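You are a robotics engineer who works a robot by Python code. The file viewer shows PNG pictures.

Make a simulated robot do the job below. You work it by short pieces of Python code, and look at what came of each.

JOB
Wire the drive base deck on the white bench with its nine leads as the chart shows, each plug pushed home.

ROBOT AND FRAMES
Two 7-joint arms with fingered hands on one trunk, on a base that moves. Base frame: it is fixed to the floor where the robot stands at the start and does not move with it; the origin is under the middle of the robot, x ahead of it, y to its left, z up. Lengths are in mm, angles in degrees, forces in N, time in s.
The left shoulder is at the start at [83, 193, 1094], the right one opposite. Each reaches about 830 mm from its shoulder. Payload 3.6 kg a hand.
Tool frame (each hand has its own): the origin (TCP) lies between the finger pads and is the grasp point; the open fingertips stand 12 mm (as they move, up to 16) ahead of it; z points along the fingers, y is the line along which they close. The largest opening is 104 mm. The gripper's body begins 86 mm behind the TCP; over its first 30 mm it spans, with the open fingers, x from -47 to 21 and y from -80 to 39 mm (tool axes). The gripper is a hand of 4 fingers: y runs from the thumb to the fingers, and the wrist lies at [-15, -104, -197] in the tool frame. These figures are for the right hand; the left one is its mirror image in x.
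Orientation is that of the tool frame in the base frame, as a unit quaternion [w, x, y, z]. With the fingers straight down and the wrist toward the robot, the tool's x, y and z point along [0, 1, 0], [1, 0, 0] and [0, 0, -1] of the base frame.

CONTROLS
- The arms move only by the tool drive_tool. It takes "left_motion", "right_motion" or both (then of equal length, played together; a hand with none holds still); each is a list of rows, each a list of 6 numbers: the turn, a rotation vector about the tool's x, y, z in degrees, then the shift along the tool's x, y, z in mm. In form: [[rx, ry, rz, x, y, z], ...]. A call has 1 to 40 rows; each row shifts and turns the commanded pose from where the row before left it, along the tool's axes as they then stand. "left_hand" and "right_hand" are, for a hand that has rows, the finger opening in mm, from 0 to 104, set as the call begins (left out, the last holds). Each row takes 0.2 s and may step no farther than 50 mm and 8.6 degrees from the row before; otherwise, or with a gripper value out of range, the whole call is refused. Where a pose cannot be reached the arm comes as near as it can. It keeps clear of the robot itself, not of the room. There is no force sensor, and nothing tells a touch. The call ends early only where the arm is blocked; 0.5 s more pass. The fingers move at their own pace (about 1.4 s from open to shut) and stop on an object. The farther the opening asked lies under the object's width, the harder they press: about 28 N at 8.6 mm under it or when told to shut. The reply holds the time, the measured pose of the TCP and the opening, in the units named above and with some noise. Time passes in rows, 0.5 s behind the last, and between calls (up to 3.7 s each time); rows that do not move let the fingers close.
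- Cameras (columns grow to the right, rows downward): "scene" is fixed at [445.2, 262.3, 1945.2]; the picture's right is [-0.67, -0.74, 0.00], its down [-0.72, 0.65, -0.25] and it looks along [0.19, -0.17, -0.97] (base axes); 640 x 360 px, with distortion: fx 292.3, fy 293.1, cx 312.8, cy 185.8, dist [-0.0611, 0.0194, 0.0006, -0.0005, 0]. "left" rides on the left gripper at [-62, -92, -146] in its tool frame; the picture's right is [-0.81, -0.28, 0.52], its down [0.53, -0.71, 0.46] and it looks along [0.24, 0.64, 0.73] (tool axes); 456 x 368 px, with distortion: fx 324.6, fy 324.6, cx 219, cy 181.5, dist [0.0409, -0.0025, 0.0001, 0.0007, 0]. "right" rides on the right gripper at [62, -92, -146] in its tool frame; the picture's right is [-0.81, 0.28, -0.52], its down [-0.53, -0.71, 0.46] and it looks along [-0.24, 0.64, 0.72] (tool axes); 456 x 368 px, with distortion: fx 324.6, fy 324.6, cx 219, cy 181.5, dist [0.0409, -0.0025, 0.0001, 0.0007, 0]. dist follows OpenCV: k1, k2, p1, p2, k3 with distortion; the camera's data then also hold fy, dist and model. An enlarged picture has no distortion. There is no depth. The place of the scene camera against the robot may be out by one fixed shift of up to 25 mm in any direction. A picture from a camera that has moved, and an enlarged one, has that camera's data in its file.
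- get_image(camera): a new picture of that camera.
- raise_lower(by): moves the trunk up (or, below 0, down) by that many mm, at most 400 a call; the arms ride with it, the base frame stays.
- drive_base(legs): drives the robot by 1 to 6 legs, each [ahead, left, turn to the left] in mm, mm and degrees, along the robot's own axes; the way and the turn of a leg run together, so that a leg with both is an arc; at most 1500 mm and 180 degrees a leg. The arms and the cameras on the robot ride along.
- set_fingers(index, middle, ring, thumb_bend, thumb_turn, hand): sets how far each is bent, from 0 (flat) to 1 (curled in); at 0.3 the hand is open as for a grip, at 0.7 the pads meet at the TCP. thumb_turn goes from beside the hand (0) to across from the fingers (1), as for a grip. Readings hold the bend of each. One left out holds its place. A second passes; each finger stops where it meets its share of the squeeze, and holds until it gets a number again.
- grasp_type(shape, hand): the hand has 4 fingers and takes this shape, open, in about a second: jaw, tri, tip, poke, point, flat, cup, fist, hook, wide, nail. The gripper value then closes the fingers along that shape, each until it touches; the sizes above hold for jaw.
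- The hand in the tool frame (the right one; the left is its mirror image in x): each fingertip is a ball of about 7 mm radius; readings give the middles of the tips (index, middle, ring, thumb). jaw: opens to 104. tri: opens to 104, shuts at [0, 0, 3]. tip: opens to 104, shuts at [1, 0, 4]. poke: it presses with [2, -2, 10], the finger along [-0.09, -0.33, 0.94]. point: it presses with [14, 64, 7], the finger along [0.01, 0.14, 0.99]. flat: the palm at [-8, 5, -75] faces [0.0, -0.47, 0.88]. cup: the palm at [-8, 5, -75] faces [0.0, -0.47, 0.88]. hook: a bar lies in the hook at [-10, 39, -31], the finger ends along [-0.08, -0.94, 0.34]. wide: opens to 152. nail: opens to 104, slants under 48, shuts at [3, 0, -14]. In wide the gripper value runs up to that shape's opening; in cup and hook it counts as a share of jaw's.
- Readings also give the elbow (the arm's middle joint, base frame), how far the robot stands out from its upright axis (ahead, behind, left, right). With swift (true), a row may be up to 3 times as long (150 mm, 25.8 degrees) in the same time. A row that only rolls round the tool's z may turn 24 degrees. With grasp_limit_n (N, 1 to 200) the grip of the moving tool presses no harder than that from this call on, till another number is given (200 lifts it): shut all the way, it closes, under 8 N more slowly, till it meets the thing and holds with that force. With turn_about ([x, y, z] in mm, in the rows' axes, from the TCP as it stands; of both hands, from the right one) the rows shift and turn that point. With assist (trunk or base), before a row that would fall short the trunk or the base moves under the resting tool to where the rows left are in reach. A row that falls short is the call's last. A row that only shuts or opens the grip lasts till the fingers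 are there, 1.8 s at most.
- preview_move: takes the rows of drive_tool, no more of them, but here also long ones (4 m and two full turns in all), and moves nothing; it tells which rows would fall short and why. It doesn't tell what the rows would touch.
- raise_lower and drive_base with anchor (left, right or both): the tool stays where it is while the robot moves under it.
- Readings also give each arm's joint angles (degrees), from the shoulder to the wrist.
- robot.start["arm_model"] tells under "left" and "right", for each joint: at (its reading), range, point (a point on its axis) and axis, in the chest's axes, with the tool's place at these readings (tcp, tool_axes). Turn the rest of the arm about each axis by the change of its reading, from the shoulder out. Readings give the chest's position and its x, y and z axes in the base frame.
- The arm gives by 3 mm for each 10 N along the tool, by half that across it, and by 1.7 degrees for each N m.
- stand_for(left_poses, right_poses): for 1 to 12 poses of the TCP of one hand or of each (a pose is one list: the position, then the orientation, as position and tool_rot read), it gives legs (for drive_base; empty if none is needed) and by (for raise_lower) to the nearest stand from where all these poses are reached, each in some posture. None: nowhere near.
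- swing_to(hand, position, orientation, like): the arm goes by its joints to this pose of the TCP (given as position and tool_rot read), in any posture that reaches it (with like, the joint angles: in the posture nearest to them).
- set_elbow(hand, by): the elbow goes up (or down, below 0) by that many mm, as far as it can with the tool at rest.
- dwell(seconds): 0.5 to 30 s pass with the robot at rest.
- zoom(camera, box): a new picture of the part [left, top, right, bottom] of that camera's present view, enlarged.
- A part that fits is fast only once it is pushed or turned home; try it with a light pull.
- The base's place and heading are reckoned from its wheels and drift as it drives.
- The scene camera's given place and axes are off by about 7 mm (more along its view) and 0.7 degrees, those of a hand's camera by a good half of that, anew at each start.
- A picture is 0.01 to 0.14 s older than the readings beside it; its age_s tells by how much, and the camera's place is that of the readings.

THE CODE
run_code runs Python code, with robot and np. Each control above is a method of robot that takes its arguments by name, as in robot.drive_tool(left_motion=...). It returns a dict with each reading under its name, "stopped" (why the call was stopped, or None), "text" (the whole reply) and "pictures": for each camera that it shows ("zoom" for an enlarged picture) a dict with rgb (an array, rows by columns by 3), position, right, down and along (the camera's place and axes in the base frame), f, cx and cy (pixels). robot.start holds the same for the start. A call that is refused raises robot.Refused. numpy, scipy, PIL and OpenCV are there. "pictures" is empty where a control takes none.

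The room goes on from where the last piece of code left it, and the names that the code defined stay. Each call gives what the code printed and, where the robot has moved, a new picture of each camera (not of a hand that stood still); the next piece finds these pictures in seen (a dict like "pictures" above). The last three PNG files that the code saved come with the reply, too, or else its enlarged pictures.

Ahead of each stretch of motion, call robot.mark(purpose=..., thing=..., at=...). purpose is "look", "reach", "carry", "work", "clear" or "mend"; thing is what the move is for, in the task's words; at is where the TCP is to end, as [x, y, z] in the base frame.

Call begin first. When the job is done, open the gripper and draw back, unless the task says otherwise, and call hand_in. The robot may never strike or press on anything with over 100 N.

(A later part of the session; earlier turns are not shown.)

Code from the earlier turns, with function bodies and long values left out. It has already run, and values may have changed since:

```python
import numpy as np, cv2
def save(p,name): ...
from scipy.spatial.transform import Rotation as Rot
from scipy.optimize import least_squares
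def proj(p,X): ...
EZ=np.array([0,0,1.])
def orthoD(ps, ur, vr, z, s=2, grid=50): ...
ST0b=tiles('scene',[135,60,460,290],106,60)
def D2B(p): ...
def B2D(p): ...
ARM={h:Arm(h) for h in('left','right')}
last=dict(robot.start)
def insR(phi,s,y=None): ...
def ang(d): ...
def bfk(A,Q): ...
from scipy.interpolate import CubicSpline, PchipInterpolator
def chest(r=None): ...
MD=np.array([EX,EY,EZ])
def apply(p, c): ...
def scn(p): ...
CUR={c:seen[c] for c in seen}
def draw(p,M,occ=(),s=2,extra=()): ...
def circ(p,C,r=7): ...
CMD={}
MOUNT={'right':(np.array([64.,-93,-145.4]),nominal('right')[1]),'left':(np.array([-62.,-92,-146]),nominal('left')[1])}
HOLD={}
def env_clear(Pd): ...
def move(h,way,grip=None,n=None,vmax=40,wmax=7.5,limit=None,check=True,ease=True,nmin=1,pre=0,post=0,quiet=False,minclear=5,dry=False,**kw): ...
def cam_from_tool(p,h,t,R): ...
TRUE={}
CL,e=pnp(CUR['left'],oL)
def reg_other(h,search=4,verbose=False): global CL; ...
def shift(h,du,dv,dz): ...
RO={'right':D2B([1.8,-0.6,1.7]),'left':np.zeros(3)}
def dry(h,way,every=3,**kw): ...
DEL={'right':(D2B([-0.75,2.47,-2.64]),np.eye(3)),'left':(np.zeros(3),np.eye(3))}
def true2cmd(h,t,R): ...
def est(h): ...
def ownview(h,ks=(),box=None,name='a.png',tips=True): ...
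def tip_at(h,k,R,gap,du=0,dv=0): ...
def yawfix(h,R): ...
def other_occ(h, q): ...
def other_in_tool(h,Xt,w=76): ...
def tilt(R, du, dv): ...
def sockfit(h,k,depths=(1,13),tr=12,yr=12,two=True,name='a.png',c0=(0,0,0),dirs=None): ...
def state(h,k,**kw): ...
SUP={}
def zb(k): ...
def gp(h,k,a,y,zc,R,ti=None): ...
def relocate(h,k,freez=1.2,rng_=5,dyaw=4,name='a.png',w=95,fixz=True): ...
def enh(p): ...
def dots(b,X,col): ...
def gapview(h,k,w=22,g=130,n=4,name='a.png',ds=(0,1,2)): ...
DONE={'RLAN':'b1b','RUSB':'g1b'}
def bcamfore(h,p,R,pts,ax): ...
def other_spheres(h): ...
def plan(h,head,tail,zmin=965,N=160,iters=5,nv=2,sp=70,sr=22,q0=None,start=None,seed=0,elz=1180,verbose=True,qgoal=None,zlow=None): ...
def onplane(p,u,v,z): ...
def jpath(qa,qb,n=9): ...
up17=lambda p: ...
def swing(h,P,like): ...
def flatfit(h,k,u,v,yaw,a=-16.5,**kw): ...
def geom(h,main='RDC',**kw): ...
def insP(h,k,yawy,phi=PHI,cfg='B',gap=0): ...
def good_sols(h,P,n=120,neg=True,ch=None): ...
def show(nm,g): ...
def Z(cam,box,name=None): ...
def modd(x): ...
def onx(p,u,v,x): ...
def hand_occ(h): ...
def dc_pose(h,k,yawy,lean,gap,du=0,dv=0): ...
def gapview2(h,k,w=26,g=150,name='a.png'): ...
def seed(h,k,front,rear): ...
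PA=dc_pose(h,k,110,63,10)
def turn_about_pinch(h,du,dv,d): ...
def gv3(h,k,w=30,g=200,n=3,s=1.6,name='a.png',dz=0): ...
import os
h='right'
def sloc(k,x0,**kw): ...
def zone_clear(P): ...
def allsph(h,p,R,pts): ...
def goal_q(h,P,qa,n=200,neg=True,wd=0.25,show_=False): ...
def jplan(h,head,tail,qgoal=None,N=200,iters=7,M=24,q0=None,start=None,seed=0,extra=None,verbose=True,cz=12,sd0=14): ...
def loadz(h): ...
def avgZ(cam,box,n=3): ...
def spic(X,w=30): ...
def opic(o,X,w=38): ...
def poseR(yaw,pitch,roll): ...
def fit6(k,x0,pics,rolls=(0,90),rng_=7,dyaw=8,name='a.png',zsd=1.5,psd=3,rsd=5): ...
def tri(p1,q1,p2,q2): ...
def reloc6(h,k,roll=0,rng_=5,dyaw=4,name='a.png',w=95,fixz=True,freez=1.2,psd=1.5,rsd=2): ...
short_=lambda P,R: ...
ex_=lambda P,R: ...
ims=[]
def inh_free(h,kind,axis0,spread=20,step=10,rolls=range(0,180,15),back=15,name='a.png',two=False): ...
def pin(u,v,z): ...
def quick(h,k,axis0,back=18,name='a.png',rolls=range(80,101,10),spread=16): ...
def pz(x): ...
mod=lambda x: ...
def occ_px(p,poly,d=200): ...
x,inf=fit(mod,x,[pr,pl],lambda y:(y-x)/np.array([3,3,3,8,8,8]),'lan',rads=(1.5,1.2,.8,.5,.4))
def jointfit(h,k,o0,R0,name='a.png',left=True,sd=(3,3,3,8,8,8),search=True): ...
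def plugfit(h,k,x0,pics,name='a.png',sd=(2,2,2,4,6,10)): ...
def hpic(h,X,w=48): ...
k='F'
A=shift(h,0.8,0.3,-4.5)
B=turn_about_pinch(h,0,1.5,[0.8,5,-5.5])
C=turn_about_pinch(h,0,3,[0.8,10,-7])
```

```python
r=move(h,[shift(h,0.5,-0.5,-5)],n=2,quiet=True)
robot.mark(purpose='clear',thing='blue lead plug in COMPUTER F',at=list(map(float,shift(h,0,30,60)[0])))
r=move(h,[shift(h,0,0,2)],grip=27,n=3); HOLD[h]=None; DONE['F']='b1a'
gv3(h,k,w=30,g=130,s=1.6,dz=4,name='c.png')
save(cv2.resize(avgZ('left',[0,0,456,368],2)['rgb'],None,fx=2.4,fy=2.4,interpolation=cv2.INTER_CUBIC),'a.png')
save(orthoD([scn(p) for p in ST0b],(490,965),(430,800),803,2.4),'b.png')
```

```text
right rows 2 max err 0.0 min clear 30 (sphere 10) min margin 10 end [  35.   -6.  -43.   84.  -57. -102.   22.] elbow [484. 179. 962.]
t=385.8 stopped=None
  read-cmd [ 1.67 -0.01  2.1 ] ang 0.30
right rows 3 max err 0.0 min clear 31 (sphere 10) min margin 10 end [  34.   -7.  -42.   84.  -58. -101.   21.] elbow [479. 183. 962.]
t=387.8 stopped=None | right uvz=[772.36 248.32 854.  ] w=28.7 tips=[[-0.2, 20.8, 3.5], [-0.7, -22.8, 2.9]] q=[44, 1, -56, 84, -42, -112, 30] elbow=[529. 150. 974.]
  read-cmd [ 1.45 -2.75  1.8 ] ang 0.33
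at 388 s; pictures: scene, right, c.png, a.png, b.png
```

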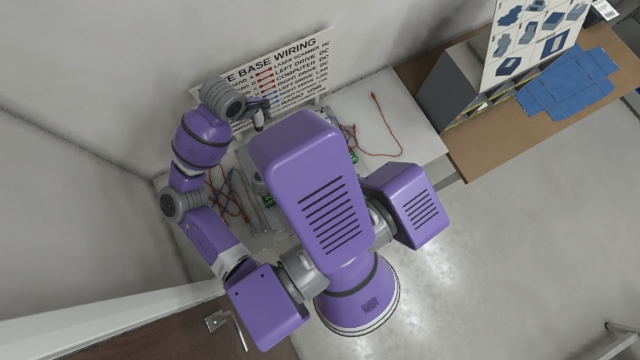

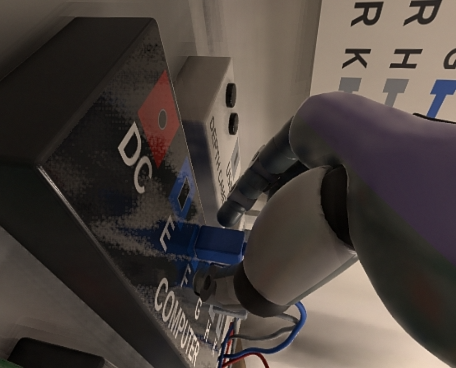

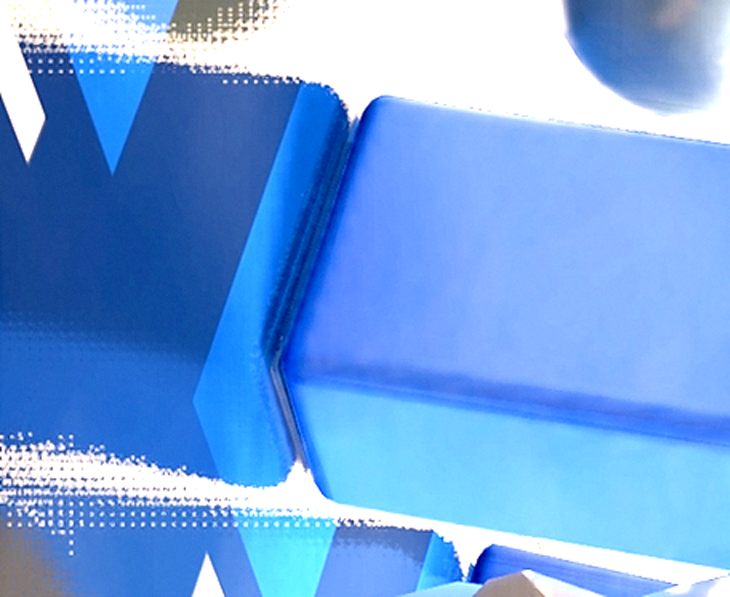

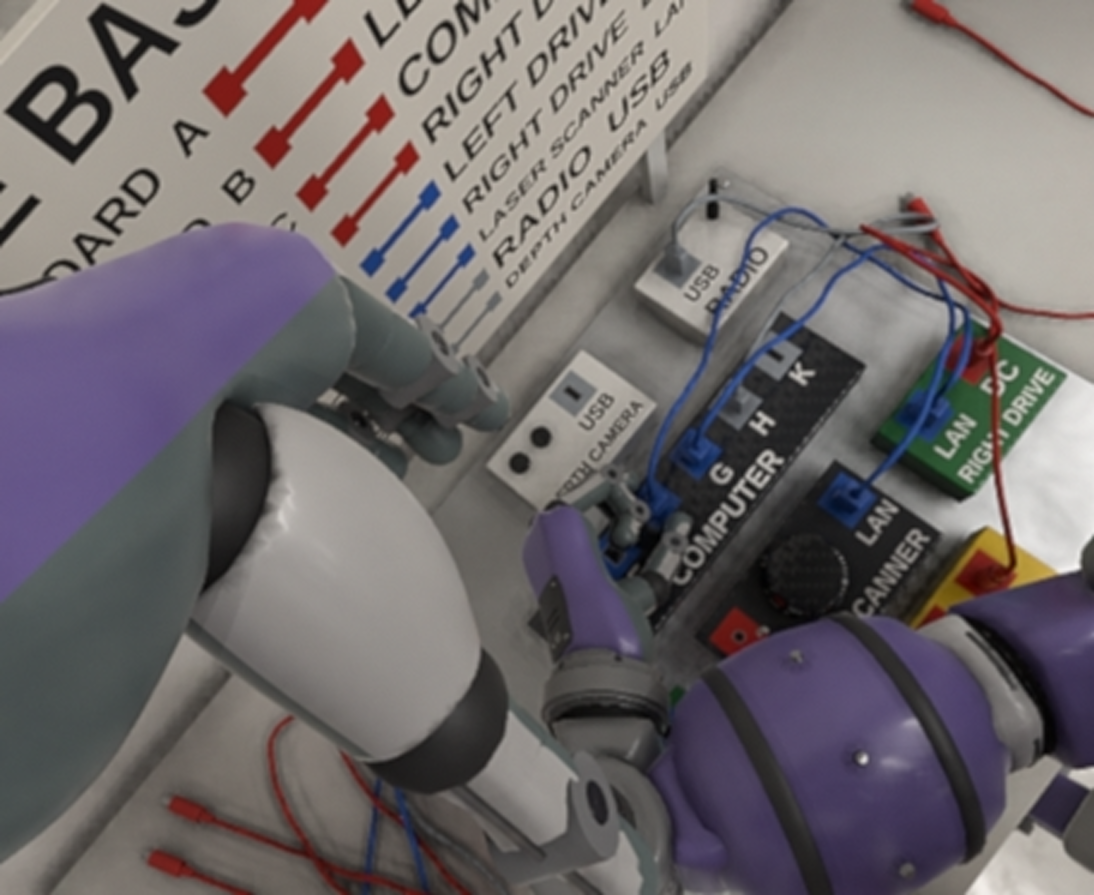

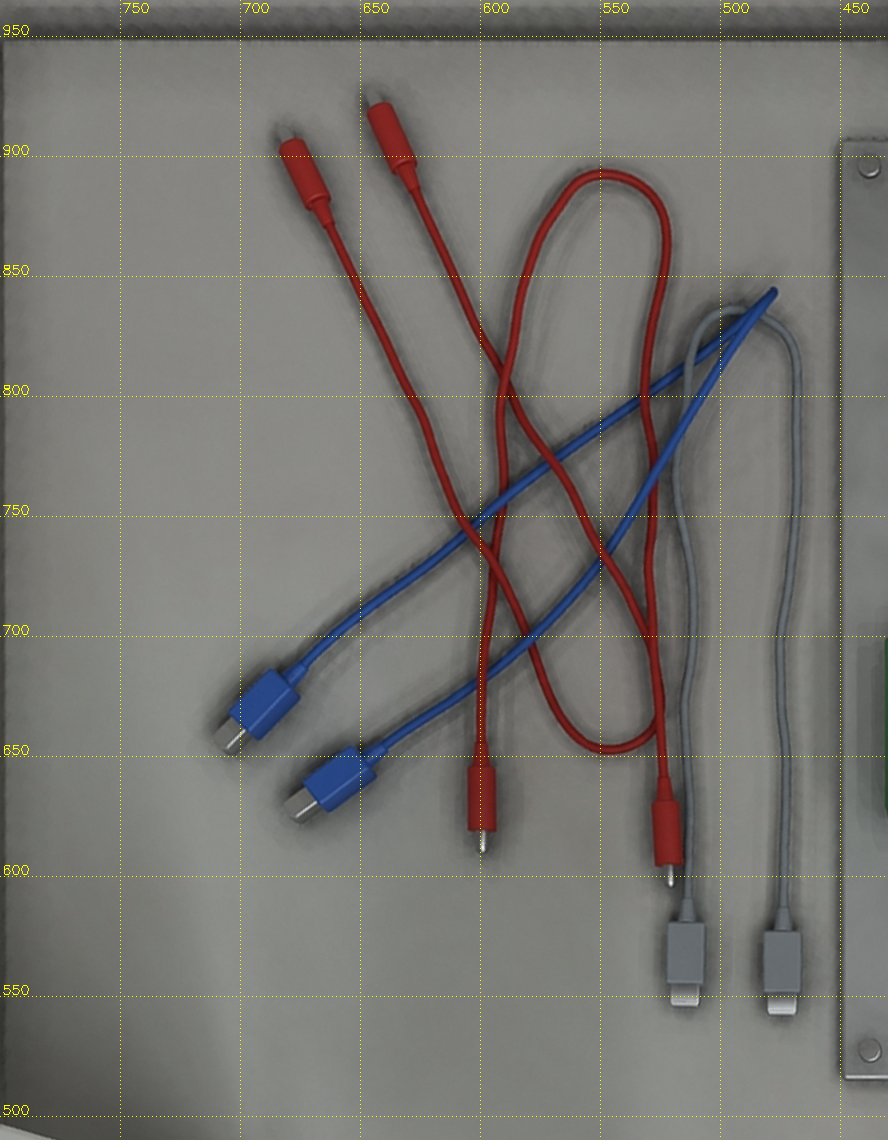

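```python
print(MOUNT['left'],MOUNT['right'],RO,DEL.keys(),CMD.keys(),TRUE.keys()); print(B2D(CMD['left'][0]),np.round(MD@CMD['left'][1],2)); print(CL)
SUP.pop('b1a',None)
ZONES=[([570,-40,0],[850,120,935]),([570,100,0],[625,175,935]),([755,100,0],[830,260,935]),([660,100,0],[700,180,935]),([850,0,0],[890,120,915])]
t0,R0=CMD[h]; P1=(t0-R0[:,2]*30+EZ*12,R0)
Rw=insR(35,1,ang(55)); Pw=(D2B([720,370,925]),Rw); show('wait',good_sols(h,Pw))
way=jplan(h,[P1],[Pw],iters=10,cz=8,extra=short_); dry(h,way,every=3)
c=cam_from_tool(CUR[h],h,*Pw); print(B2D(c['position']),[proj(c,D2B(x)).round() for x in([825,490,850],[750,560,803],[650,680,803],[900,660,803],[565,490,803])])
```

```text
(array([ -62.,  -92., -146.]), array([[-0.81,  0.53,  0.24],
       [-0.27, -0.71,  0.65],
       [ 0.52,  0.46,  0.72]])) (array([  64. ,  -93. , -145.4]), array([[-0.81, -0.53, -0.24],
       [ 0.27, -0.71,  0.65],
       [-0.52,  0.46,  0.72]])) {'right': array([ 1.6 , -1.03,  1.7 ]), 'left': array([0., 0., 0.])} dict_keys(['right', 'left']) dict_keys(['right', 'left']) dict_keys(['right', 'cmd'])
[ 728.78  316.14 1198.03] [[ 0.37  0.83 -0.42]
 [ 0.91 -0.41 -0.02]
 [-0.19 -0.38 -0.91]]
[-0.85 -0.28 -1.23 -0.09 -0.12 -0.24]
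   wait [ 27.   2. -48. 123. -21. -87. -16.] m21 cl88 el[450. 129. 946.]
cost 15.7 pen(marg,sing,clear,cords,other,body,cam) [0. 0. 0. 0. 0. 0. 0.] from [  37.  -10.  -43.   85.  -59. -105.   18.] to [ 32.   7. -52. 123. -18. -89. -10.]
right rows 11 max err 0.0 min clear 50 (sphere 10) min margin 10 end [ 30.   5. -50. 123. -20. -88. -13.] elbow [464. 120. 949.]
[771. 263. 870.] [  37.   -7.  -45.   85.  -56. -105.   21.] 0.0 50 [492. 186. 967.]
[774. 314. 897.] [ 34.  -9. -48.  92. -56. -97.   7.] 0.0 78 [478. 193. 964.]
[767. 357. 903.] [ 33.  -4. -54. 102. -45. -89.  -5.] 0.0 81 [474. 167. 957.]
[740. 368. 918.] [ 31.   4. -50. 119. -23. -86. -12.] 0.0 80 [468. 125. 950.]
every row is in reach
[ 555.4   371.72 1007.4 ] [array([205., 121.]), array([119.,  27.]), array([  18., -229.]), array([204.,  24.]), array([-290., -110.])]
at 388 s; pictures: scene
```

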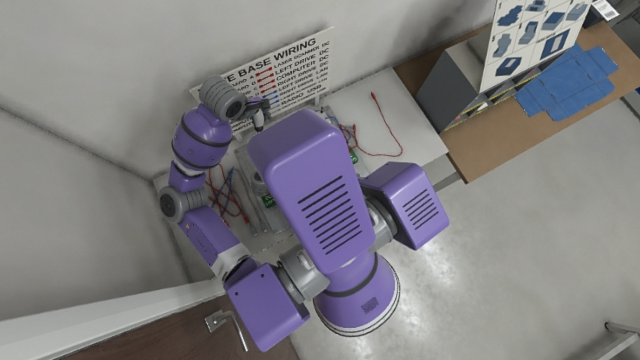

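```python
L='left'
def yzR(yawy,lean_dir,lean):
    z=-EZ*np.cos(np.radians(lean))-ang(lean_dir)*np.sin(np.radians(lean)); y=ang(yawy); y=y-z*(y@z); y/=np.linalg.norm(y); return np.array([np.cross(y,z),y,z]).T
for yawy,ld,le in ((20,110,15),(30,120,25),(40,130,35),(-100,170,20),(-110,160,30),(-120,150,35)):
    R_=yzR(yawy,ld,le); P=(D2B([825,490,850]),R_); print(yawy,le,'cam',B2D(P[0]+R_@MOUNT[L][0]).round())
    show('pinch',good_sols(L,P)); show('lift ',good_sols(L,(D2B([790,530,1200]),R_))); show('lay  ',good_sols(L,(D2B([600,640,1120]),R_)))
```

```text
20 15 cam [ 746.  438. 1007.]
   pinch [ 30.  -0.  -4. 102.   2. -73.  22.] m23 cl59 el[428. 503. 952.]
   lift  --
   lay   --
30 25 cam [ 743.  449. 1009.]
   pinch [ 27.  11. -12. 104.   6. -67.  47.] m34 cl4 el[407. 556. 952.]
   lift  --
   lay   --
40 35 cam [ 733.  456. 1005.]
   pinch [ 23.  11. -12. 106.   2. -58.  62.] m34 cl5 el[382. 555. 948.]
   lift  --
   lay   --
-100 20 cam [734. 599. 966.]
   pinch [  50.   -6.   18.   77.   28. -106. -119.] m9 cl67 el[525. 495. 999.]
   lift  --
   lay   --
-110 30 cam [737. 620. 945.]
   pinch [  47.   19.  -13.   77.   67.  -87. -116.] m28 cl9 el[ 492.  609. 1002.]
   lift  --
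   lay   --
-120 35 cam [754. 637. 934.]
   pinch [  50.   23.  -19.   71.   77.  -87. -129.] m28 cl6 el[ 500.  628. 1017.]
   lift  --
   lay   --
at 388 s; pictures: none, as the robot has not moved
```

```python
R0L=yzR(25,115,15)
def pitchx(R,deg): return R@Rot.from_euler('x',-deg,degrees=True).as_matrix()
for pt in (20,35,50,65):
    R_=pitchx(R0L,pt); print(pt,'z',B2D(R_[:,2]))
    for X in ([790,530,1000],[780,540,1150],[780,540,1300],[620,650,1130],[680,560,900]):
        show(str(X),good_sols(L,(D2B(X),R_),n=80))
```

```text
20 z [ 0.41 -0.08 -0.91]
   [790, 530, 1000] [ 26.   7.  -8. 132. -10. -82.  34.] m12 cl24 el[403. 536. 948.]
   [780, 540, 1150] [  54.  -18.    7.  138.  -22. -109.    1.] m5 cl109 el[ 544.  427. 1023.]
   [780, 540, 1300] --
   [620, 650, 1130] --
   [680, 560, 900] [ -7.  10.   1. 138.  -7. -55.  36.] m6 cl13 el[228. 536. 964.]
35 z [ 0.61  0.05 -0.79]
   [790, 530, 1000] [ 17.  11. -16. 132. -27. -65.  49.] m12 cl8 el[355. 552. 945.]
   [780, 540, 1150] --
   [780, 540, 1300] [  76.  -21.    3.  136.  -35. -112.   -5.] m2 cl141 el[ 613.  417. 1117.]
   [620, 650, 1130] --
   [680, 560, 900] [-13.  15.  -8. 133. -41. -39.  67.] m11 cl3 el[197. 557. 982.]
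50 z [ 0.76  0.17 -0.62]
   [790, 530, 1000] [  7.  -2. -12. 127. -50. -38.  55.] m17 cl76 el[309. 473. 942.]
   [780, 540, 1150] --
   [780, 540, 1300] [ 62. -22.  -4. 143. -35. -92.  -1.] m1 cl128 el[ 571.  404. 1060.]
   [620, 650, 1130] --
   [680, 560, 900] --
65 z [ 0.87  0.28 -0.41]
   [790, 530, 1000] [  9.   9. -22. 117. -88. -45.  97.] m27 cl29 el[309. 531. 943.]
   [780, 540, 1150] [ 19.   4. -18. 140. -55. -52.  52.] m4 cl47 el[366. 513. 941.]
   [780, 540, 1300] --
   [620, 650, 1130] --
   [680, 560, 900] [ -12.    8.  -13.  110. -121.  -44.  137.] m31 cl28 el[201. 519. 974.]
at 388 s; pictures: none, as the robot has not moved
```

```python
import json,glob
fs=sorted(glob.glob('/workdir/runs/start0/pics/*_right.json'),key=os.path.getmtime); print(len(fs),fs[-3:]); print(open(fs[-1]).read()[:400])
for yawy,ld,le in ((50,140,0),(50,140,15),(60,150,25),(40,130,15)):
    R_=yzR(yawy,ld,le); show('pinch %d %d'%(yawy,le),good_sols(h,(D2B([825,490,850]),R_),n=80))
    for pt in (20,40,60):
        R2=pitchx(R_,pt)
        show('  pt%d lift'%pt,good_sols(h,(D2B([830,470,1170]),R2),n=80)); show('       lay',good_sols(h,(D2B([640,680,1120]),R2),n=80))
```

```text
484 ['/workdir/runs/start0/pics/534_right.json', '/workdir/runs/start0/pics/1387_right.json', '/workdir/runs/start0/pics/439_right.json']
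{"position": [564.4, -332.2, 997.7], "right": [0.9498, 0.3102, -0.0393], "down": [0.201, -0.702, -0.6831], "along": [-0.2396, 0.6409, -0.7292], "f": 324.6, "cx": 219.0, "cy": 181.5, "fy": 324.6, "dist": [0.0409, -0.0025, 0.0001, 0.0007, 0], "model": "radial", "age_s": 0.027}
   pinch 50 0 [ 87.   7. -97.  72.  49. -43.  38.] m30 cl56 el[ 675.  140. 1132.]
     pt20 lift [ 98.  20. -65. 104.  51. -67.  37.] m40 cl63 el[ 694.   69. 1208.]
          lay [104. -20. -84.  92.  32. -77.  71.] m3 cl54 el[ 653.  278. 1231.]
     pt40 lift [ 64.   8. -37. 115.  26. -65.  16.] m29 cl78 el[ 625.  116. 1048.]
          lay [ 97. -16. -92. 102.   3. -76.  82.] m7 cl74 el[ 658.  259. 1189.]
     pt60 lift [ 50.   9. -35. 117.  18. -37.  12.] m27 cl91 el[570. 103. 998.]
          lay [ 74. -12. -91. 102. -35. -67.  79.] m11 cl54 el[ 618.  236. 1080.]
   pinch 50 15 [ 83.   3. -94.  75.  30. -57.  41.] m26 cl75 el[ 663.  160. 1112.]
     pt20 lift [101.  17. -68. 106.  41. -74.  35.] m38 cl79 el[ 698.   87. 1219.]
          lay --
     pt40 lift [ 66.   9. -42. 117.  19. -66.   9.] m27 cl91 el[ 631.  114. 1056.]
          lay [ 91. -19. -89. 100.  -1. -81.  63.] m4 cl64 el[ 641.  276. 1165.]
     pt60 lift [ 59.  18. -46. 117.  10. -34.  17.] m27 cl100 el[ 603.   62. 1032.]
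          lay [ 77. -13. -93. 102. -33. -67.  66.] m10 cl58 el[ 625.  240. 1092.]
   pinch 60 25 [ 77.   3. -89.  77.  20. -59.  28.] m26 cl82 el[ 650.  157. 1088.]
     pt20 lift [101.  18. -70. 108.  42. -69.  22.] m36 cl88 el[ 697.   78. 1218.]
          lay --
     pt40 lift [ 65.  10. -39. 115.  30. -62. -10.] m29 cl95 el[ 629.  107. 1053.]
          lay [ 93. -16. -90. 102.   1. -72.  52.] m7 cl78 el[ 653.  258. 1170.]
     pt60 lift [ 54.  13. -34. 113.  47. -35. -32.] m31 cl99 el[ 587.   85. 1013.]
          lay [ 78.  -7. -90. 104. -29. -52.  56.] m16 cl97 el[ 638.  213. 1094.]
   pinch 40 15 [ 81.  -0. -92.  73.  25. -64.  49.] m23 cl73 el[ 657.  175. 1105.]
     pt20 lift [ 93.   9. -61. 106.  29. -88.  36.] m27 cl80 el[ 692.  127. 1181.]
          lay --
     pt40 lift [ 65.   4. -44. 118.   5. -74.  15.] m26 cl96 el[ 624.  143. 1050.]
          lay --
     pt60 lift [ 47.   3. -37. 120.  -0. -44.   4.] m24 cl92 el[552. 137. 987.]
          lay [ 67. -19. -90.  97. -41. -74.  58.] m4 cl32 el[ 583.  267. 1062.]
at 388 s; pictures: none, as the robot has not moved
```

```python
ch=chest()
def wsph(hh,Q):
    p,R,pts,ax=bfk(ARM[hh],np.atleast_2d(np.array(Q,float))); S,rad=allsph(hh,p,R,pts); return S@ch[1].T+ch[0],rad,p@ch[1].T+ch[0],ch[1]@R
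Rpin=yzR(55,145,20); Qs=[good_sols(h,P)[0] for P in ((D2B([825,490,850]),Rpin),(D2B([830,470,1170]),pitchx(Rpin,50)),(D2B([800,500,1300]),pitchx(Rpin,55)),(D2B([630,660,1130]),pitchx(yzR(65,155,25),60)),(D2B([760,500,870]),Rpin))]
QQ=np.concatenate([np.linspace(Qs[i],Qs[j],6) for i,j in((0,1),(1,2),(1,3),(2,3),(3,4))]); SW,radw,_,_=wsph(h,QQ); SW=SW.reshape(-1,3); radw=np.tile(radw,len(QQ))
A=ARM[L]; ql=np.array(last['left_joint angles'],float); rg=np.random.default_rng(1)
targets=D2B(np.array([[750,560,803],[660,680,803],[565,490,803],[850,500,850],[673,380,839],[773,310,839]]).T).T if False else np.array([D2B(x) for x in([750,560,803],[660,680,803],[565,490,803],[850,500,850],[673,380,839],[773,310,839])])
scam=scn(seen['scene'])['position']
def lcost(Q):
    S,rad,p,R=wsph(L,Q); n=len(Q); D=S@MD.T
    cl=(env_clear(D.reshape(-1,3)).reshape(n,-1)-rad).min(1); oc=np.array([(np.linalg.norm(s[:,None]-SW,axis=2)-rad[:,None]-radw).min() for s in S])
    c=p+R@MOUNT[L][0]; Rc_=R@MOUNT[L][1]; X=np.einsum('nij,nki->nkj',Rc_,targets[None]-c[:,None]); uv=X[...,:2]/np.maximum(X[...,2:],1)*324.6+[219,181.5]
    vis=(np.maximum(0,uv[...,0]-440)+np.maximum(0,np.where(uv[...,1]>90,235,15)-uv[...,0])+np.maximum(0,15-uv[...,1])+np.maximum(0,uv[...,1]-353)).clip(0,150).mean(1)
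    blk=np.zeros(n)
    for tg in targets[:4]:
        d=(tg-scam)/np.linalg.norm(tg-scam); w=S-scam; blk+=np.maximum(0,20+rad-np.linalg.norm(w-(w@d)[...,None]*d,axis=2)).max(1)
    m=np.minimum(Q-A.lo,A.hi-Q).min(1); dist=np.linalg.norm(c-targets[0],axis=1)
    pp,RR,pts,ax=bfk(A,Q); s_,d_=bcamfore(L,pp,RR,pts,ax)
    pen=np.c_[np.maximum(0,35-cl),np.maximum(0,60-oc),vis*.5,blk*.1,np.maximum(0,12-m),dist*.03,np.abs(Q-ql).max(1)*.1+np.abs(Q-ql).sum(1)*.02,np.clip(np.minimum(s_-30,75-d_),0,30)]
    return pen.sum(1),pen,p,c,uv
res=[]
for rep in range(4):
    mu=ql+rg.standard_normal(7)*30; sd=np.full(7,45.)
    for it in range(14):
        Q=np.clip(mu+sd*rg.standard_normal((300,7)),A.lo+3,A.hi-3); c,pen,p,cc,uv=lcost(Q); o=np.argsort(c); mu=Q[o[:25]].mean(0); sd=Q[o[:25]].std(0)*1.15+.5
    i=o[0]; res.append(Q[i]); print(Q[i].round(),round(c[i]),pen[i].round(),'tcp',B2D(p[i]).round(),'cam',B2D(cc[i]).round(),uv[i].round().tolist())
```

```text
[ 159.   16.  -30.  132.  143. -103.   42.] 37 [ 0.  0.  0.  1.  1. 25. 10.  0.] tcp [ 388.  387. 1328.] cam [ 251.  412. 1447.] [[336.0, 309.0], [407.0, 354.0], [387.0, 248.0], [281.0, 306.0], [307.0, 229.0], [262.0, 222.0]]
[ 158.   18.  -33.  132.  138. -103.   38.] 36 [ 0.  0.  0.  2.  0. 25.  9.  0.] tcp [ 408.  382. 1333.] cam [ 266.  410. 1445.] [[361.0, 308.0], [438.0, 355.0], [416.0, 244.0], [303.0, 304.0], [330.0, 224.0], [283.0, 218.0]]
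[ 159.   17.  -31.  133.  143. -104.   33.] 37 [ 0.  0.  0.  1.  1. 25. 10.  0.] tcp [ 398.  396. 1329.] cam [ 258.  427. 1443.] [[357.0, 288.0], [436.0, 322.0], [399.0, 218.0], [302.0, 293.0], [315.0, 211.0], [270.0, 212.0]]
[-17.  -5.  30.  54. 140. -81.   6.] 37 [ 3.  0.  0.  0.  0. 15. 20.  0.] tcp [426. 539. 741.] cam [262. 619. 753.] [[335.0, 197.0], [414.0, 128.0], [284.0, 281.0], [333.0, 231.0], [264.0, 321.0], [250.0, 316.0]]
at 388 s; pictures: none, as the robot has not moved
```

```python
Qs=[good_sols(h,P)[0] for P in ((D2B([825,490,850]),Rpin),(D2B([830,470,1170]),pitchx(Rpin,55)),(D2B([650,640,1125]),pitchx(yzR(65,155,25),60)),(D2B([760,480,870]),Rpin))]
QQ=np.concatenate([np.linspace(Qs[i],Qs[j],6) for i,j in((0,1),(1,2),(2,3))]); SW,radw,_,_=wsph(h,QQ); SW=SW.reshape(-1,3); radw=np.tile(radw,len(QQ))
def lcost2(Q):
    c,pen,p,cc,uv=lcost(Q); S,rad,_,_=wsph(L,Q); D=S@MD.T
    body=np.maximum(0,230-(np.linalg.norm(D[:,3:,:2]-[345,300],axis=2)-rad[3:])).max(1)*.3
    return c+body+np.maximum(0,1100-p[:,2])*.2,pen,p,cc,uv
res=[]
for rep in range(5):
    mu=ql+rg.standard_normal(7)*12; sd=np.full(7,22.)
    for it in range(16):
        Q=np.clip(mu+sd*rg.standard_normal((300,7)),A.lo+3,A.hi-3); c,pen,p,cc,uv=lcost2(Q); o=np.argsort(c); mu=Q[o[:25]].mean(0); sd=Q[o[:25]].std(0)*1.2+.5
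    i=o[0]; res.append(Q[i]); print(Q[i].round(),round(c[i]),pen[i].round(),'tcp',B2D(p[i]).round(),'cam',B2D(cc[i]).round(),uv[i].round().tolist())
```

```text
[ 144.   22.  -81.   89.  108. -104.   21.] 30 [ 0.  0.  0.  1.  1. 22.  8.  0.] tcp [ 720.  392. 1323.] cam [ 640.  337. 1479.] [[317.0, 277.0], [346.0, 353.0], [433.0, 283.0], [272.0, 236.0], [382.0, 205.0], [336.0, 154.0]]
[ 145.   23.  -85.   83.  110. -102.   48.] 30 [ 0.  0.  0.  1.  0. 22.  7.  0.] tcp [ 739.  385. 1325.] cam [ 698.  324. 1493.] [[254.0, 282.0], [238.0, 352.0], [342.0, 343.0], [239.0, 227.0], [346.0, 261.0], [338.0, 196.0]]
[ 146.   25.  -84.   90.  112. -102.   11.] 30 [ 0.  0.  0.  0.  0. 21.  8.  0.] tcp [ 717.  412. 1325.] cam [ 635.  366. 1482.] [[321.0, 268.0], [360.0, 341.0], [435.0, 257.0], [271.0, 232.0], [375.0, 186.0], [323.0, 143.0]]
[ 136.   27.  -88.   54.  102. -104.   20.] 30 [ 0.  0.  0.  0.  1. 20.  8.  0.] tcp [ 839.  537. 1296.] cam [ 816.  488. 1471.] [[309.0, 279.0], [284.0, 354.0], [407.0, 353.0], [303.0, 217.0], [428.0, 266.0], [424.0, 193.0]]
[ 147.   23.  -87.   87.  107. -102.   39.] 29 [ 0.  0.  0.  0.  0. 22.  8.  0.] tcp [ 736.  401. 1321.] cam [ 676.  329. 1479.] [[297.0, 276.0], [295.0, 350.0], [402.0, 324.0], [271.0, 222.0], [390.0, 237.0], [367.0, 171.0]]
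at 388 s; pictures: none, as the robot has not moved
```

```python
qL=np.array([146,24,-85,87,109,-102,35.])
Q=np.linspace(ql,qL,10); S,rad,p,R=wsph(L,Q); D=S@MD.T
print('clear',(env_clear(D.reshape(-1,3)).reshape(10,-1)-rad).min(1).round(),[B2D(x).round().tolist() for x in p[::3]])
PLpark=(p[-1],R[-1])
robot.mark(purpose='clear',thing='left arm, out of the way over the tangled leads',at=list(map(float,PLpark[0])))
r=swing(L,PLpark,qL)
reg_other('right'); print(CL)
pl=apply(avgZ('left',[215,200,400,368],2),CL); save(cv2.resize(pl['rgb'],None,fx=2.2,fy=2.2,interpolation=cv2.INTER_CUBIC),'a.png')
ps=scn(avgZ('scene',[195,160,275,230],3)); save(cv2.resize(ps['rgb'],None,fx=2,fy=2,interpolation=cv2.INTER_CUBIC),'b.png')
```

```text
clear [87. 85. 82. 79. 77. 73. 66. 58. 50. 41.] [[729.0, 317.0, 1198.0], [731.0, 337.0, 1233.0], [732.0, 365.0, 1274.0], [729.0, 397.0, 1324.0]]
t=389.8 stopped=None | left uvz=[ 729.54  397.97 1324.6 ] w=103.7 tips=[[-6.5, 57.9, 3.6], [0.2, -59.3, 1.9]] q=[148, 24, -88, 87, 111, -100, 34] elbow=[ 560.  624. 1441.]
  cmd check [ 0.36 -0.01  0.14] ang 0.20
few sockets for the other camera ['DUSB']
[-0.85 -0.28 -1.23 -0.09 -0.12 -0.24]
at 390 s; pictures: scene, left, a.png, b.png
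```

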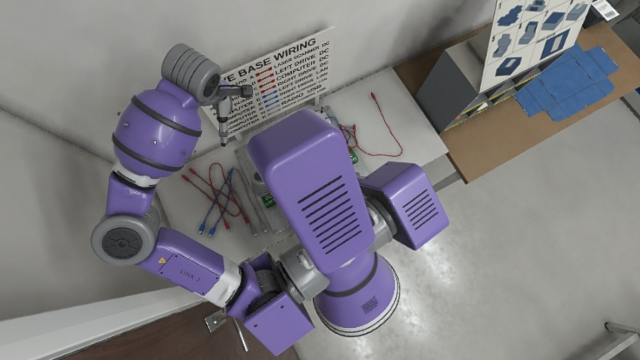

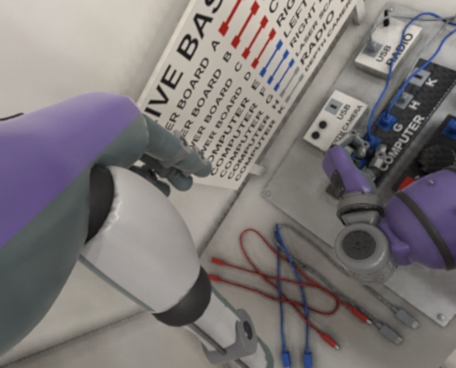

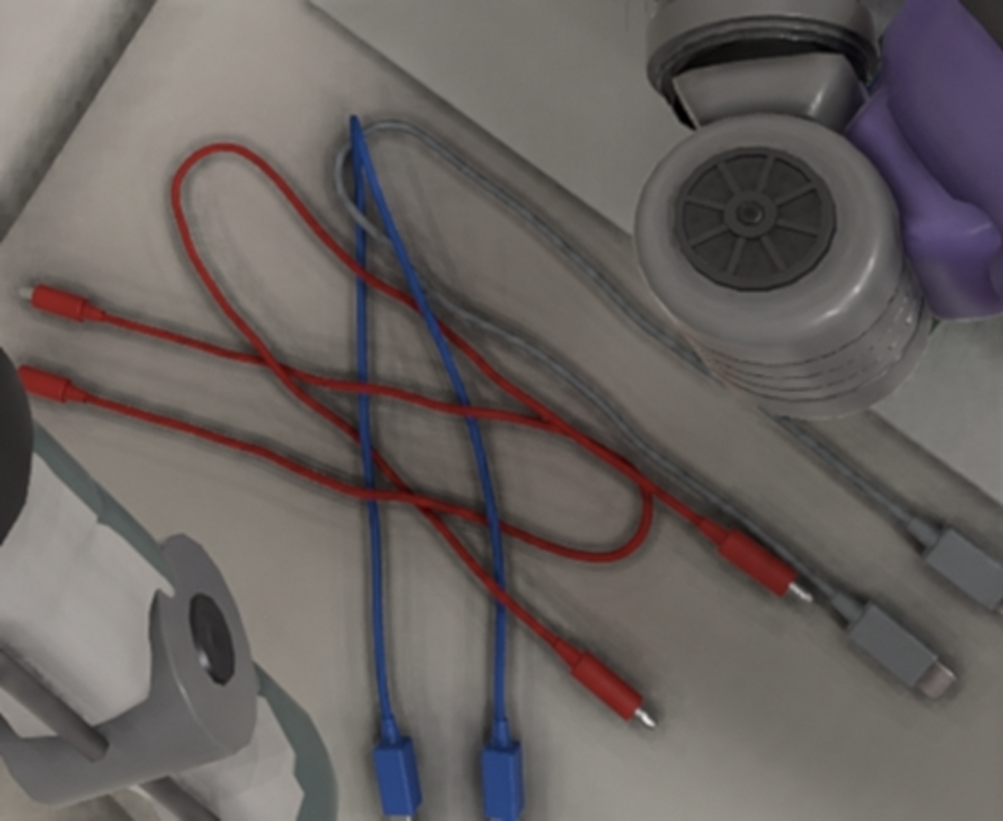

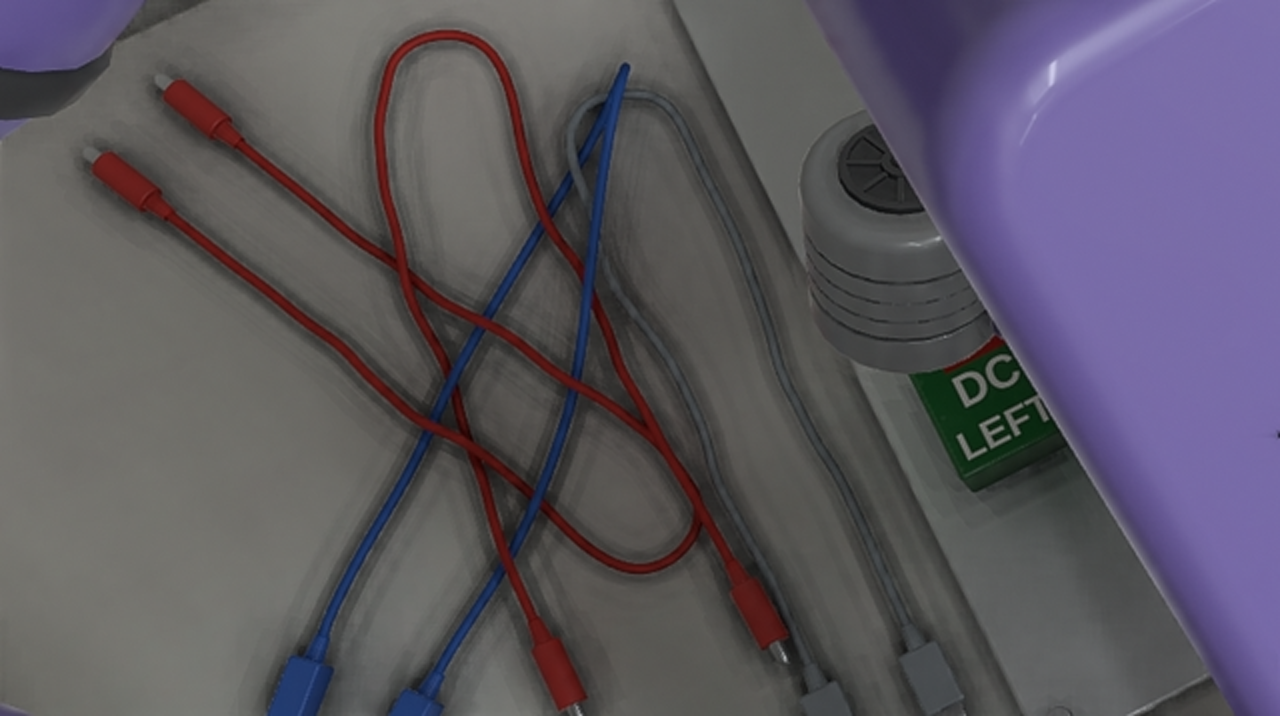

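```python
CL=np.zeros(6); reg_other('right',search=7); print(CL)
DEL[h]=(D2B([1.5,0,1.5]),DEL[h][1])
Rpin=yzR(50,140,15); Ph=true2cmd(h,D2B([812,474,895]),Rpin)
t0,R0=CMD[h]; P1=(t0-R0[:,2]*30+EZ*12,R0)
way=jplan(h,[P1],[Ph],iters=10,cz=8,extra=short_); dry(h,way,every=3)
```

```text
few sockets for the other camera ['DUSB']
[0. 0. 0. 0. 0. 0.]
cost 22.3 pen(marg,sing,clear,cords,other,body,cam) [0.  0.  0.  0.5 0.  0.  0. ] from [  37.  -10.  -43.   85.  -59. -105.   18.] to [ 81.   7. -85.  87.  28. -67.  37.]
right rows 13 max err 0.0 min clear 49 (sphere 10) min margin 10 end [ 56.  -3. -52.  87.   7. -76.   8.] elbow [ 580.  173. 1012.]
[770. 262. 869.] [  37.   -7.  -44.   85.  -57. -105.   20.] 0.0 49 [491. 185. 965.]
[803. 334. 904.] [ 40. -10. -47.  87. -53. -96.  18.] 0.0 86 [501. 203. 974.]
[810. 417. 919.] [ 45.  -9. -54.  90. -37. -89.  15.] 0.0 91 [526. 202. 985.]
[799. 464. 913.] [ 53.  -9. -55.  87. -13. -88.   7.] 0.0 106 [ 561.  207. 1009.]
[810. 474. 894.] [ 56.  -3. -52.  87.   7. -76.   8.] 0.0 84 [ 580.  173. 1012.]
every row is in reach
at 390 s; pictures: scene, 3659_zoom.png, 3660_zoom.png, 3661_zoom.png
```

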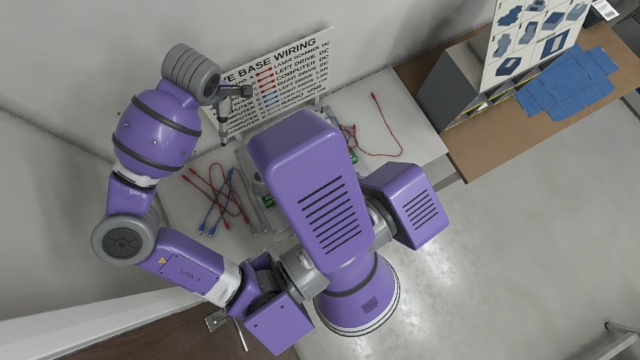

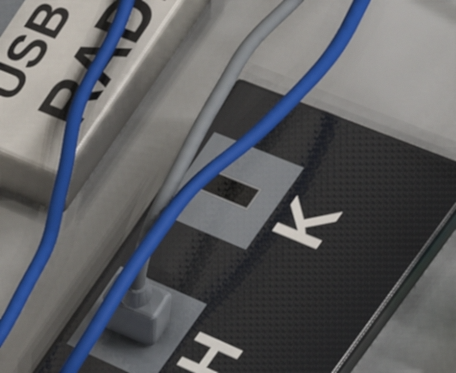

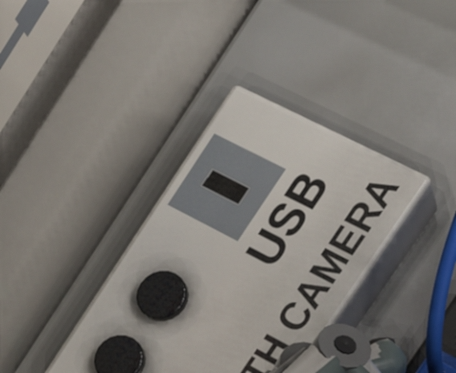

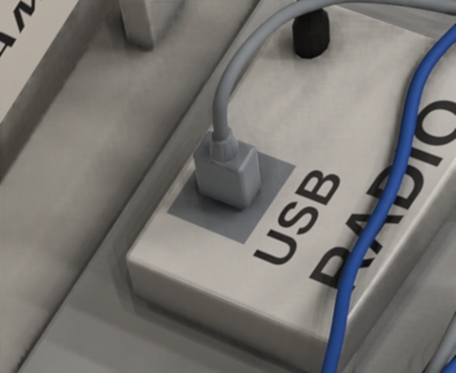

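```python
robot.mark(purpose='reach',thing='blue lead in the tangle (its standing loop)',at=list(map(float,D2B([820,480,840]))))
r=move(h,way,grip=24)
pr=cam_from_tool(avgZ(h,[110,130,300,330],2),h,*est(h)); save(cv2.resize(pr['rgb'],None,fx=2,fy=2,interpolation=cv2.INTER_CUBIC),'a.png')
```

```text
right rows 13 max err 0.0 min clear 49 (sphere 10) min margin 10 end [ 56.  -3. -52.  87.   7. -76.   8.] elbow [ 580.  173. 1012.]
t=392.7 stopped=None | right uvz=[811.23 473.67 893.6 ] w=23.4 tips=[[1.2, 18.9, 3.7], [-0.2, -20.7, 3.0]] q=[65, 3, -65, 86, 16, -74, 20] elbow=[ 619.  149. 1045.]
  read-cmd [ 0.73 -0.33  0.1 ] ang 0.43
at 393 s; pictures: scene, right, a.png
```

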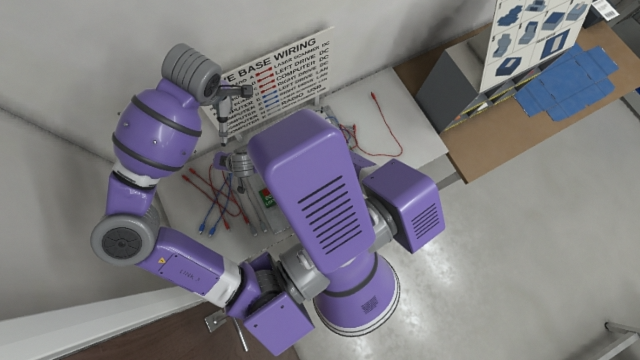

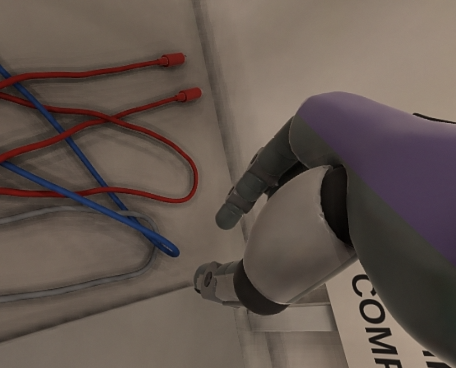

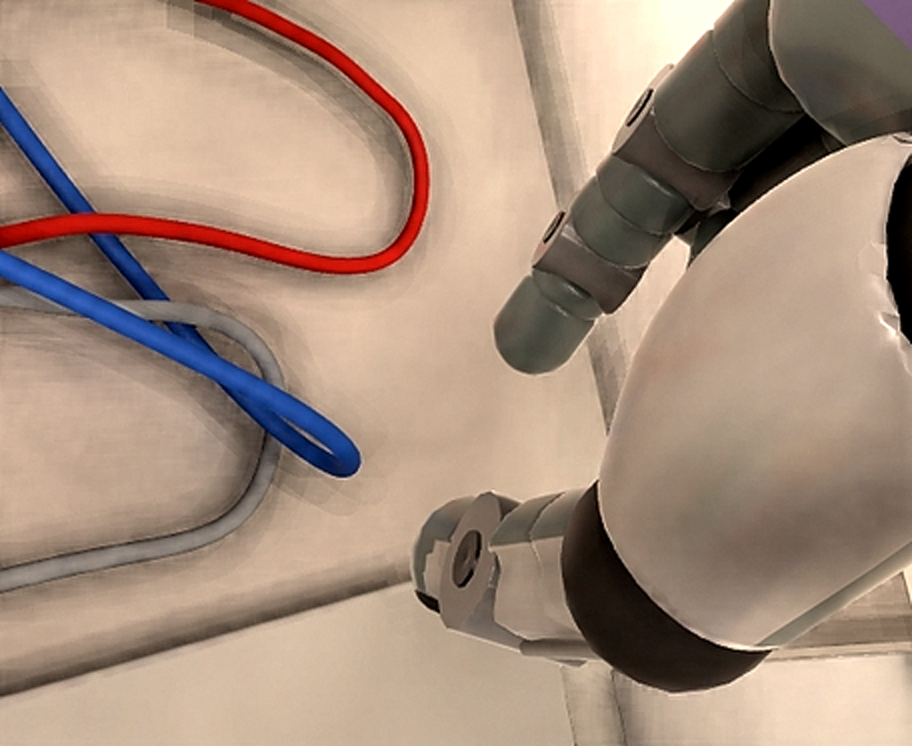

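```python
from PIL import Image
fs=sorted(glob.glob('/workdir/runs/start0/pics/*_right.json'),key=lambda f:int(os.path.basename(f).split('_')[0]))
def loadpic(f):
    j=json.load(open(f)); p={k_:(np.array(v) if isinstance(v,list) else v) for k_,v in j.items()}; p['rgb']=np.array(Image.open(f[:-4]+'png').convert('RGB')); return p
cand=[]
for f in fs[-70:]:
    j=json.load(open(f)); c=B2D(np.array(j['position'])); cand.append((f,c))
sel=[f for f,c in cand if abs(c[0]-635)<15 and abs(c[1]-220)<12]; print(sel[-3:])
sel2=[f for f,c in cand if abs(c[0]-612)<12 and abs(c[1]-160)<12 and c[2]>990]; print(sel2[-2:])
PA=loadpic(sel[-1]); PB=loadpic(sel2[-1])
for p in (PA,PB): p['position']=p['position']+D2B([2,1.5,0])
def bluemask(p):
    im=p['rgb'].astype(float); return (im[...,2]-im[...,0]>0.25*im[...,2])&(im[...,2]>25)
from scipy.ndimage import distance_transform_edt,map_coordinates
from scipy.interpolate import CubicSpline
views=[ps,pl,pr,PA,PB]; DT=[]
for p in views:
    m=bluemask(p); DT.append(distance_transform_edt(~m)-distance_transform_edt(m))
C0=np.array([[775,568,802],[800,528,802],[818,498,804],[832,474,815],[830,468,832],[815,480,842],[790,502,835],[762,528,820],[735,548,805]],float)
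def curve(C): return CubicSpline(np.arange(len(C)),C)(np.linspace(0,len(C)-1,70))
def resid(x):
    X=curve(x.reshape(-1,3)); W=X@MD; out=[]
    for p,dt in zip(views,DT):
        uv=proj(p,W); sc=np.linalg.norm(W-p['position'],axis=1)/p['f']; ok=(uv[:,0]>1)&(uv[:,1]>1)&(uv[:,0]<dt.shape[1]-2)&(uv[:,1]<dt.shape[0]-2)
        out.append(np.where(ok,np.maximum(map_coordinates(dt,uv.T[::-1],order=1,mode='nearest')*sc+1.2,0),0))
    return np.r_[np.concatenate(out),(x-C0.ravel())*.08,np.diff(x.reshape(-1,3),3,axis=0).ravel()*.05]
x=least_squares(resid,C0.ravel(),loss='soft_l1',diff_step=1e-4,x_scale=1.0).x; CB=curve(x.reshape(-1,3)); print(x.reshape(-1,3).round(1))
ims=[]
for p in views:
    uv=proj(p,CB@MD); c=uv.mean(0); w=max(np.ptp(uv,axis=0))*.65; s=380/(2*w)
    M=np.array([[s,0,190-s*c[0]],[0,s,190-s*c[1]]]); im=cv2.warpAffine(p['rgb'],M,(380,380),flags=cv2.INTER_CUBIC)
    for q in uv: cv2.circle(im,tuple((M@np.r_[q,1]).astype(int).tolist()),1,(255,255,0),-1)
    ims.append(im)
save(np.hstack(ims),'a.png')
```

```text
['/workdir/runs/start0/pics/3370_right.json', '/workdir/runs/start0/pics/3376_right.json', '/workdir/runs/start0/pics/3409_right.json']
[]
Traceback (most recent call last):
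  File "code324", line 10, in <module>
    PA=loadpic(sel[-1]); PB=loadpic(sel2[-1])
                                    ~~~~^^^^
IndexError: list index out of range
at 393 s; pictures: none, as the robot has not moved
```

```python
PA=loadpic(sel[-1]); PA['position']=PA['position']+D2B([2,1.5,0])
def bluemask(p):
    im=p['rgb'].astype(float); return (im[...,2]-im[...,0]>0.25*im[...,2])&(im[...,2]>25)
from scipy.ndimage import distance_transform_edt,map_coordinates
from scipy.interpolate import CubicSpline
views=[ps,pl,pr,PA]; DT=[]
for p in views:
    m=bluemask(p); DT.append(distance_transform_edt(~m)-distance_transform_edt(m))
C0=np.array([[775,568,802],[800,528,802],[818,498,804],[832,474,815],[830,468,832],[815,480,842],[790,502,835],[762,528,820],[735,548,805]],float)
def curve(C): return CubicSpline(np.arange(len(C)),C)(np.linspace(0,len(C)-1,70))
def resid(x):
    X=curve(x.reshape(-1,3)); W=X@MD; out=[]
    for p,dt in zip(views,DT):
        uv=proj(p,W); sc=np.linalg.norm(W-p['position'],axis=1)/p['f']; ok=(uv[:,0]>1)&(uv[:,1]>1)&(uv[:,0]<dt.shape[1]-2)&(uv[:,1]<dt.shape[0]-2)
        out.append(np.where(ok,np.maximum(map_coordinates(dt,uv.T[::-1],order=1,mode='nearest')*sc+1.2,0),0))
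    return np.r_[np.concatenate(out),(x-C0.ravel())*.08,np.diff(x.reshape(-1,3),3,axis=0).ravel()*.05]
x=least_squares(resid,C0.ravel(),loss='soft_l1',diff_step=1e-4,x_scale=1.0).x; CB=curve(x.reshape(-1,3)); print(x.reshape(-1,3).round(1))
ims=[]
for p in views:
    uv=proj(p,CB@MD); c=uv.mean(0); w=max(np.ptp(uv,axis=0))*.75; s=440/(2*w)
    M=np.array([[s,0,220-s*c[0]],[0,s,220-s*c[1]]]); im=cv2.warpAffine(p['rgb'],M,(440,440),flags=cv2.INTER_CUBIC)
    for q in uv: cv2.circle(im,tuple((M@np.r_[q,1]).astype(int).tolist()),1,(255,255,0),-1)
    ims.append(im)
save(np.hstack(ims),'a.png')
```

```text
[[773.4 567.4 808.6]
 [804.6 526.2 805.5]
 [828.9 491.3 808. ]
 [834.6 479.7 817.8]
 [830.7 477.4 831.2]
 [816.4 483.6 842.6]
 [792.2 501.9 836.8]
 [761.2 525.7 822.3]
 [736.6 546.9 804.6]]
at 393 s; pictures: a.png
```

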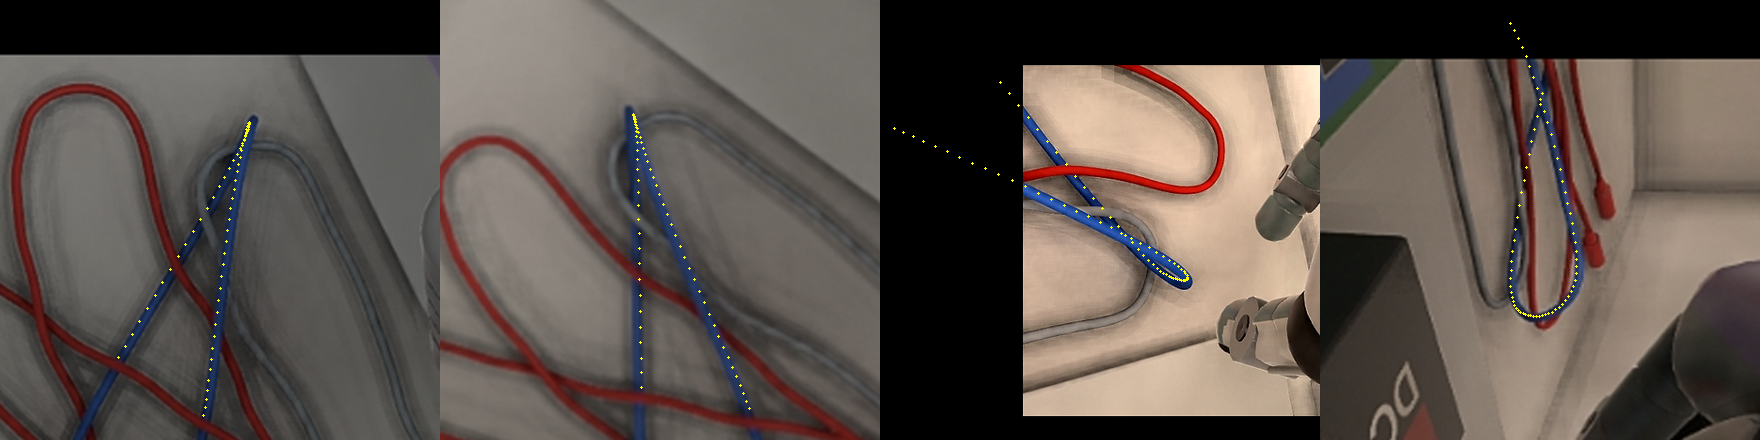

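```python
Rpin=yzR(54,144,15); Pg=true2cmd(h,D2B([820,481,839.5])-Rpin@np.array([0.5,-1.5,4]),Rpin)
r=move(h,[(Pg[0]+EZ*20,Pg[1]),Pg],n=5,grip=20)
p=ownview(h,box=[160,190,280,290])
tt,Rt=est(h); save(draw(p,[],extra=[(CB@MD,(0,255,0))]+[(circ(p,tt+Rt@np.array(last[h+'_fingertips'][i])),(255,255,0)) for i in(0,3)]),'a.png')
```

```text
right rows 5 max err 0.0 min clear 68 (sphere 9) min margin 26 end [ 66.   3. -70.  77.  18. -62.  18.] elbow [ 618.  152. 1043.]
t=394.0 stopped=None | right uvz=[819.56 481.48 843.9 ] w=21.2 tips=[[0.2, 17.7, 3.5], [-0.4, -17.4, 3.4]] q=[63, 2, -66, 77, 16, -62, 15] elbow=[ 608.  154. 1035.]
  read-cmd [ 0.62 -1.06  1.91] ang 0.28
at 394 s; pictures: scene, right, a.png
```

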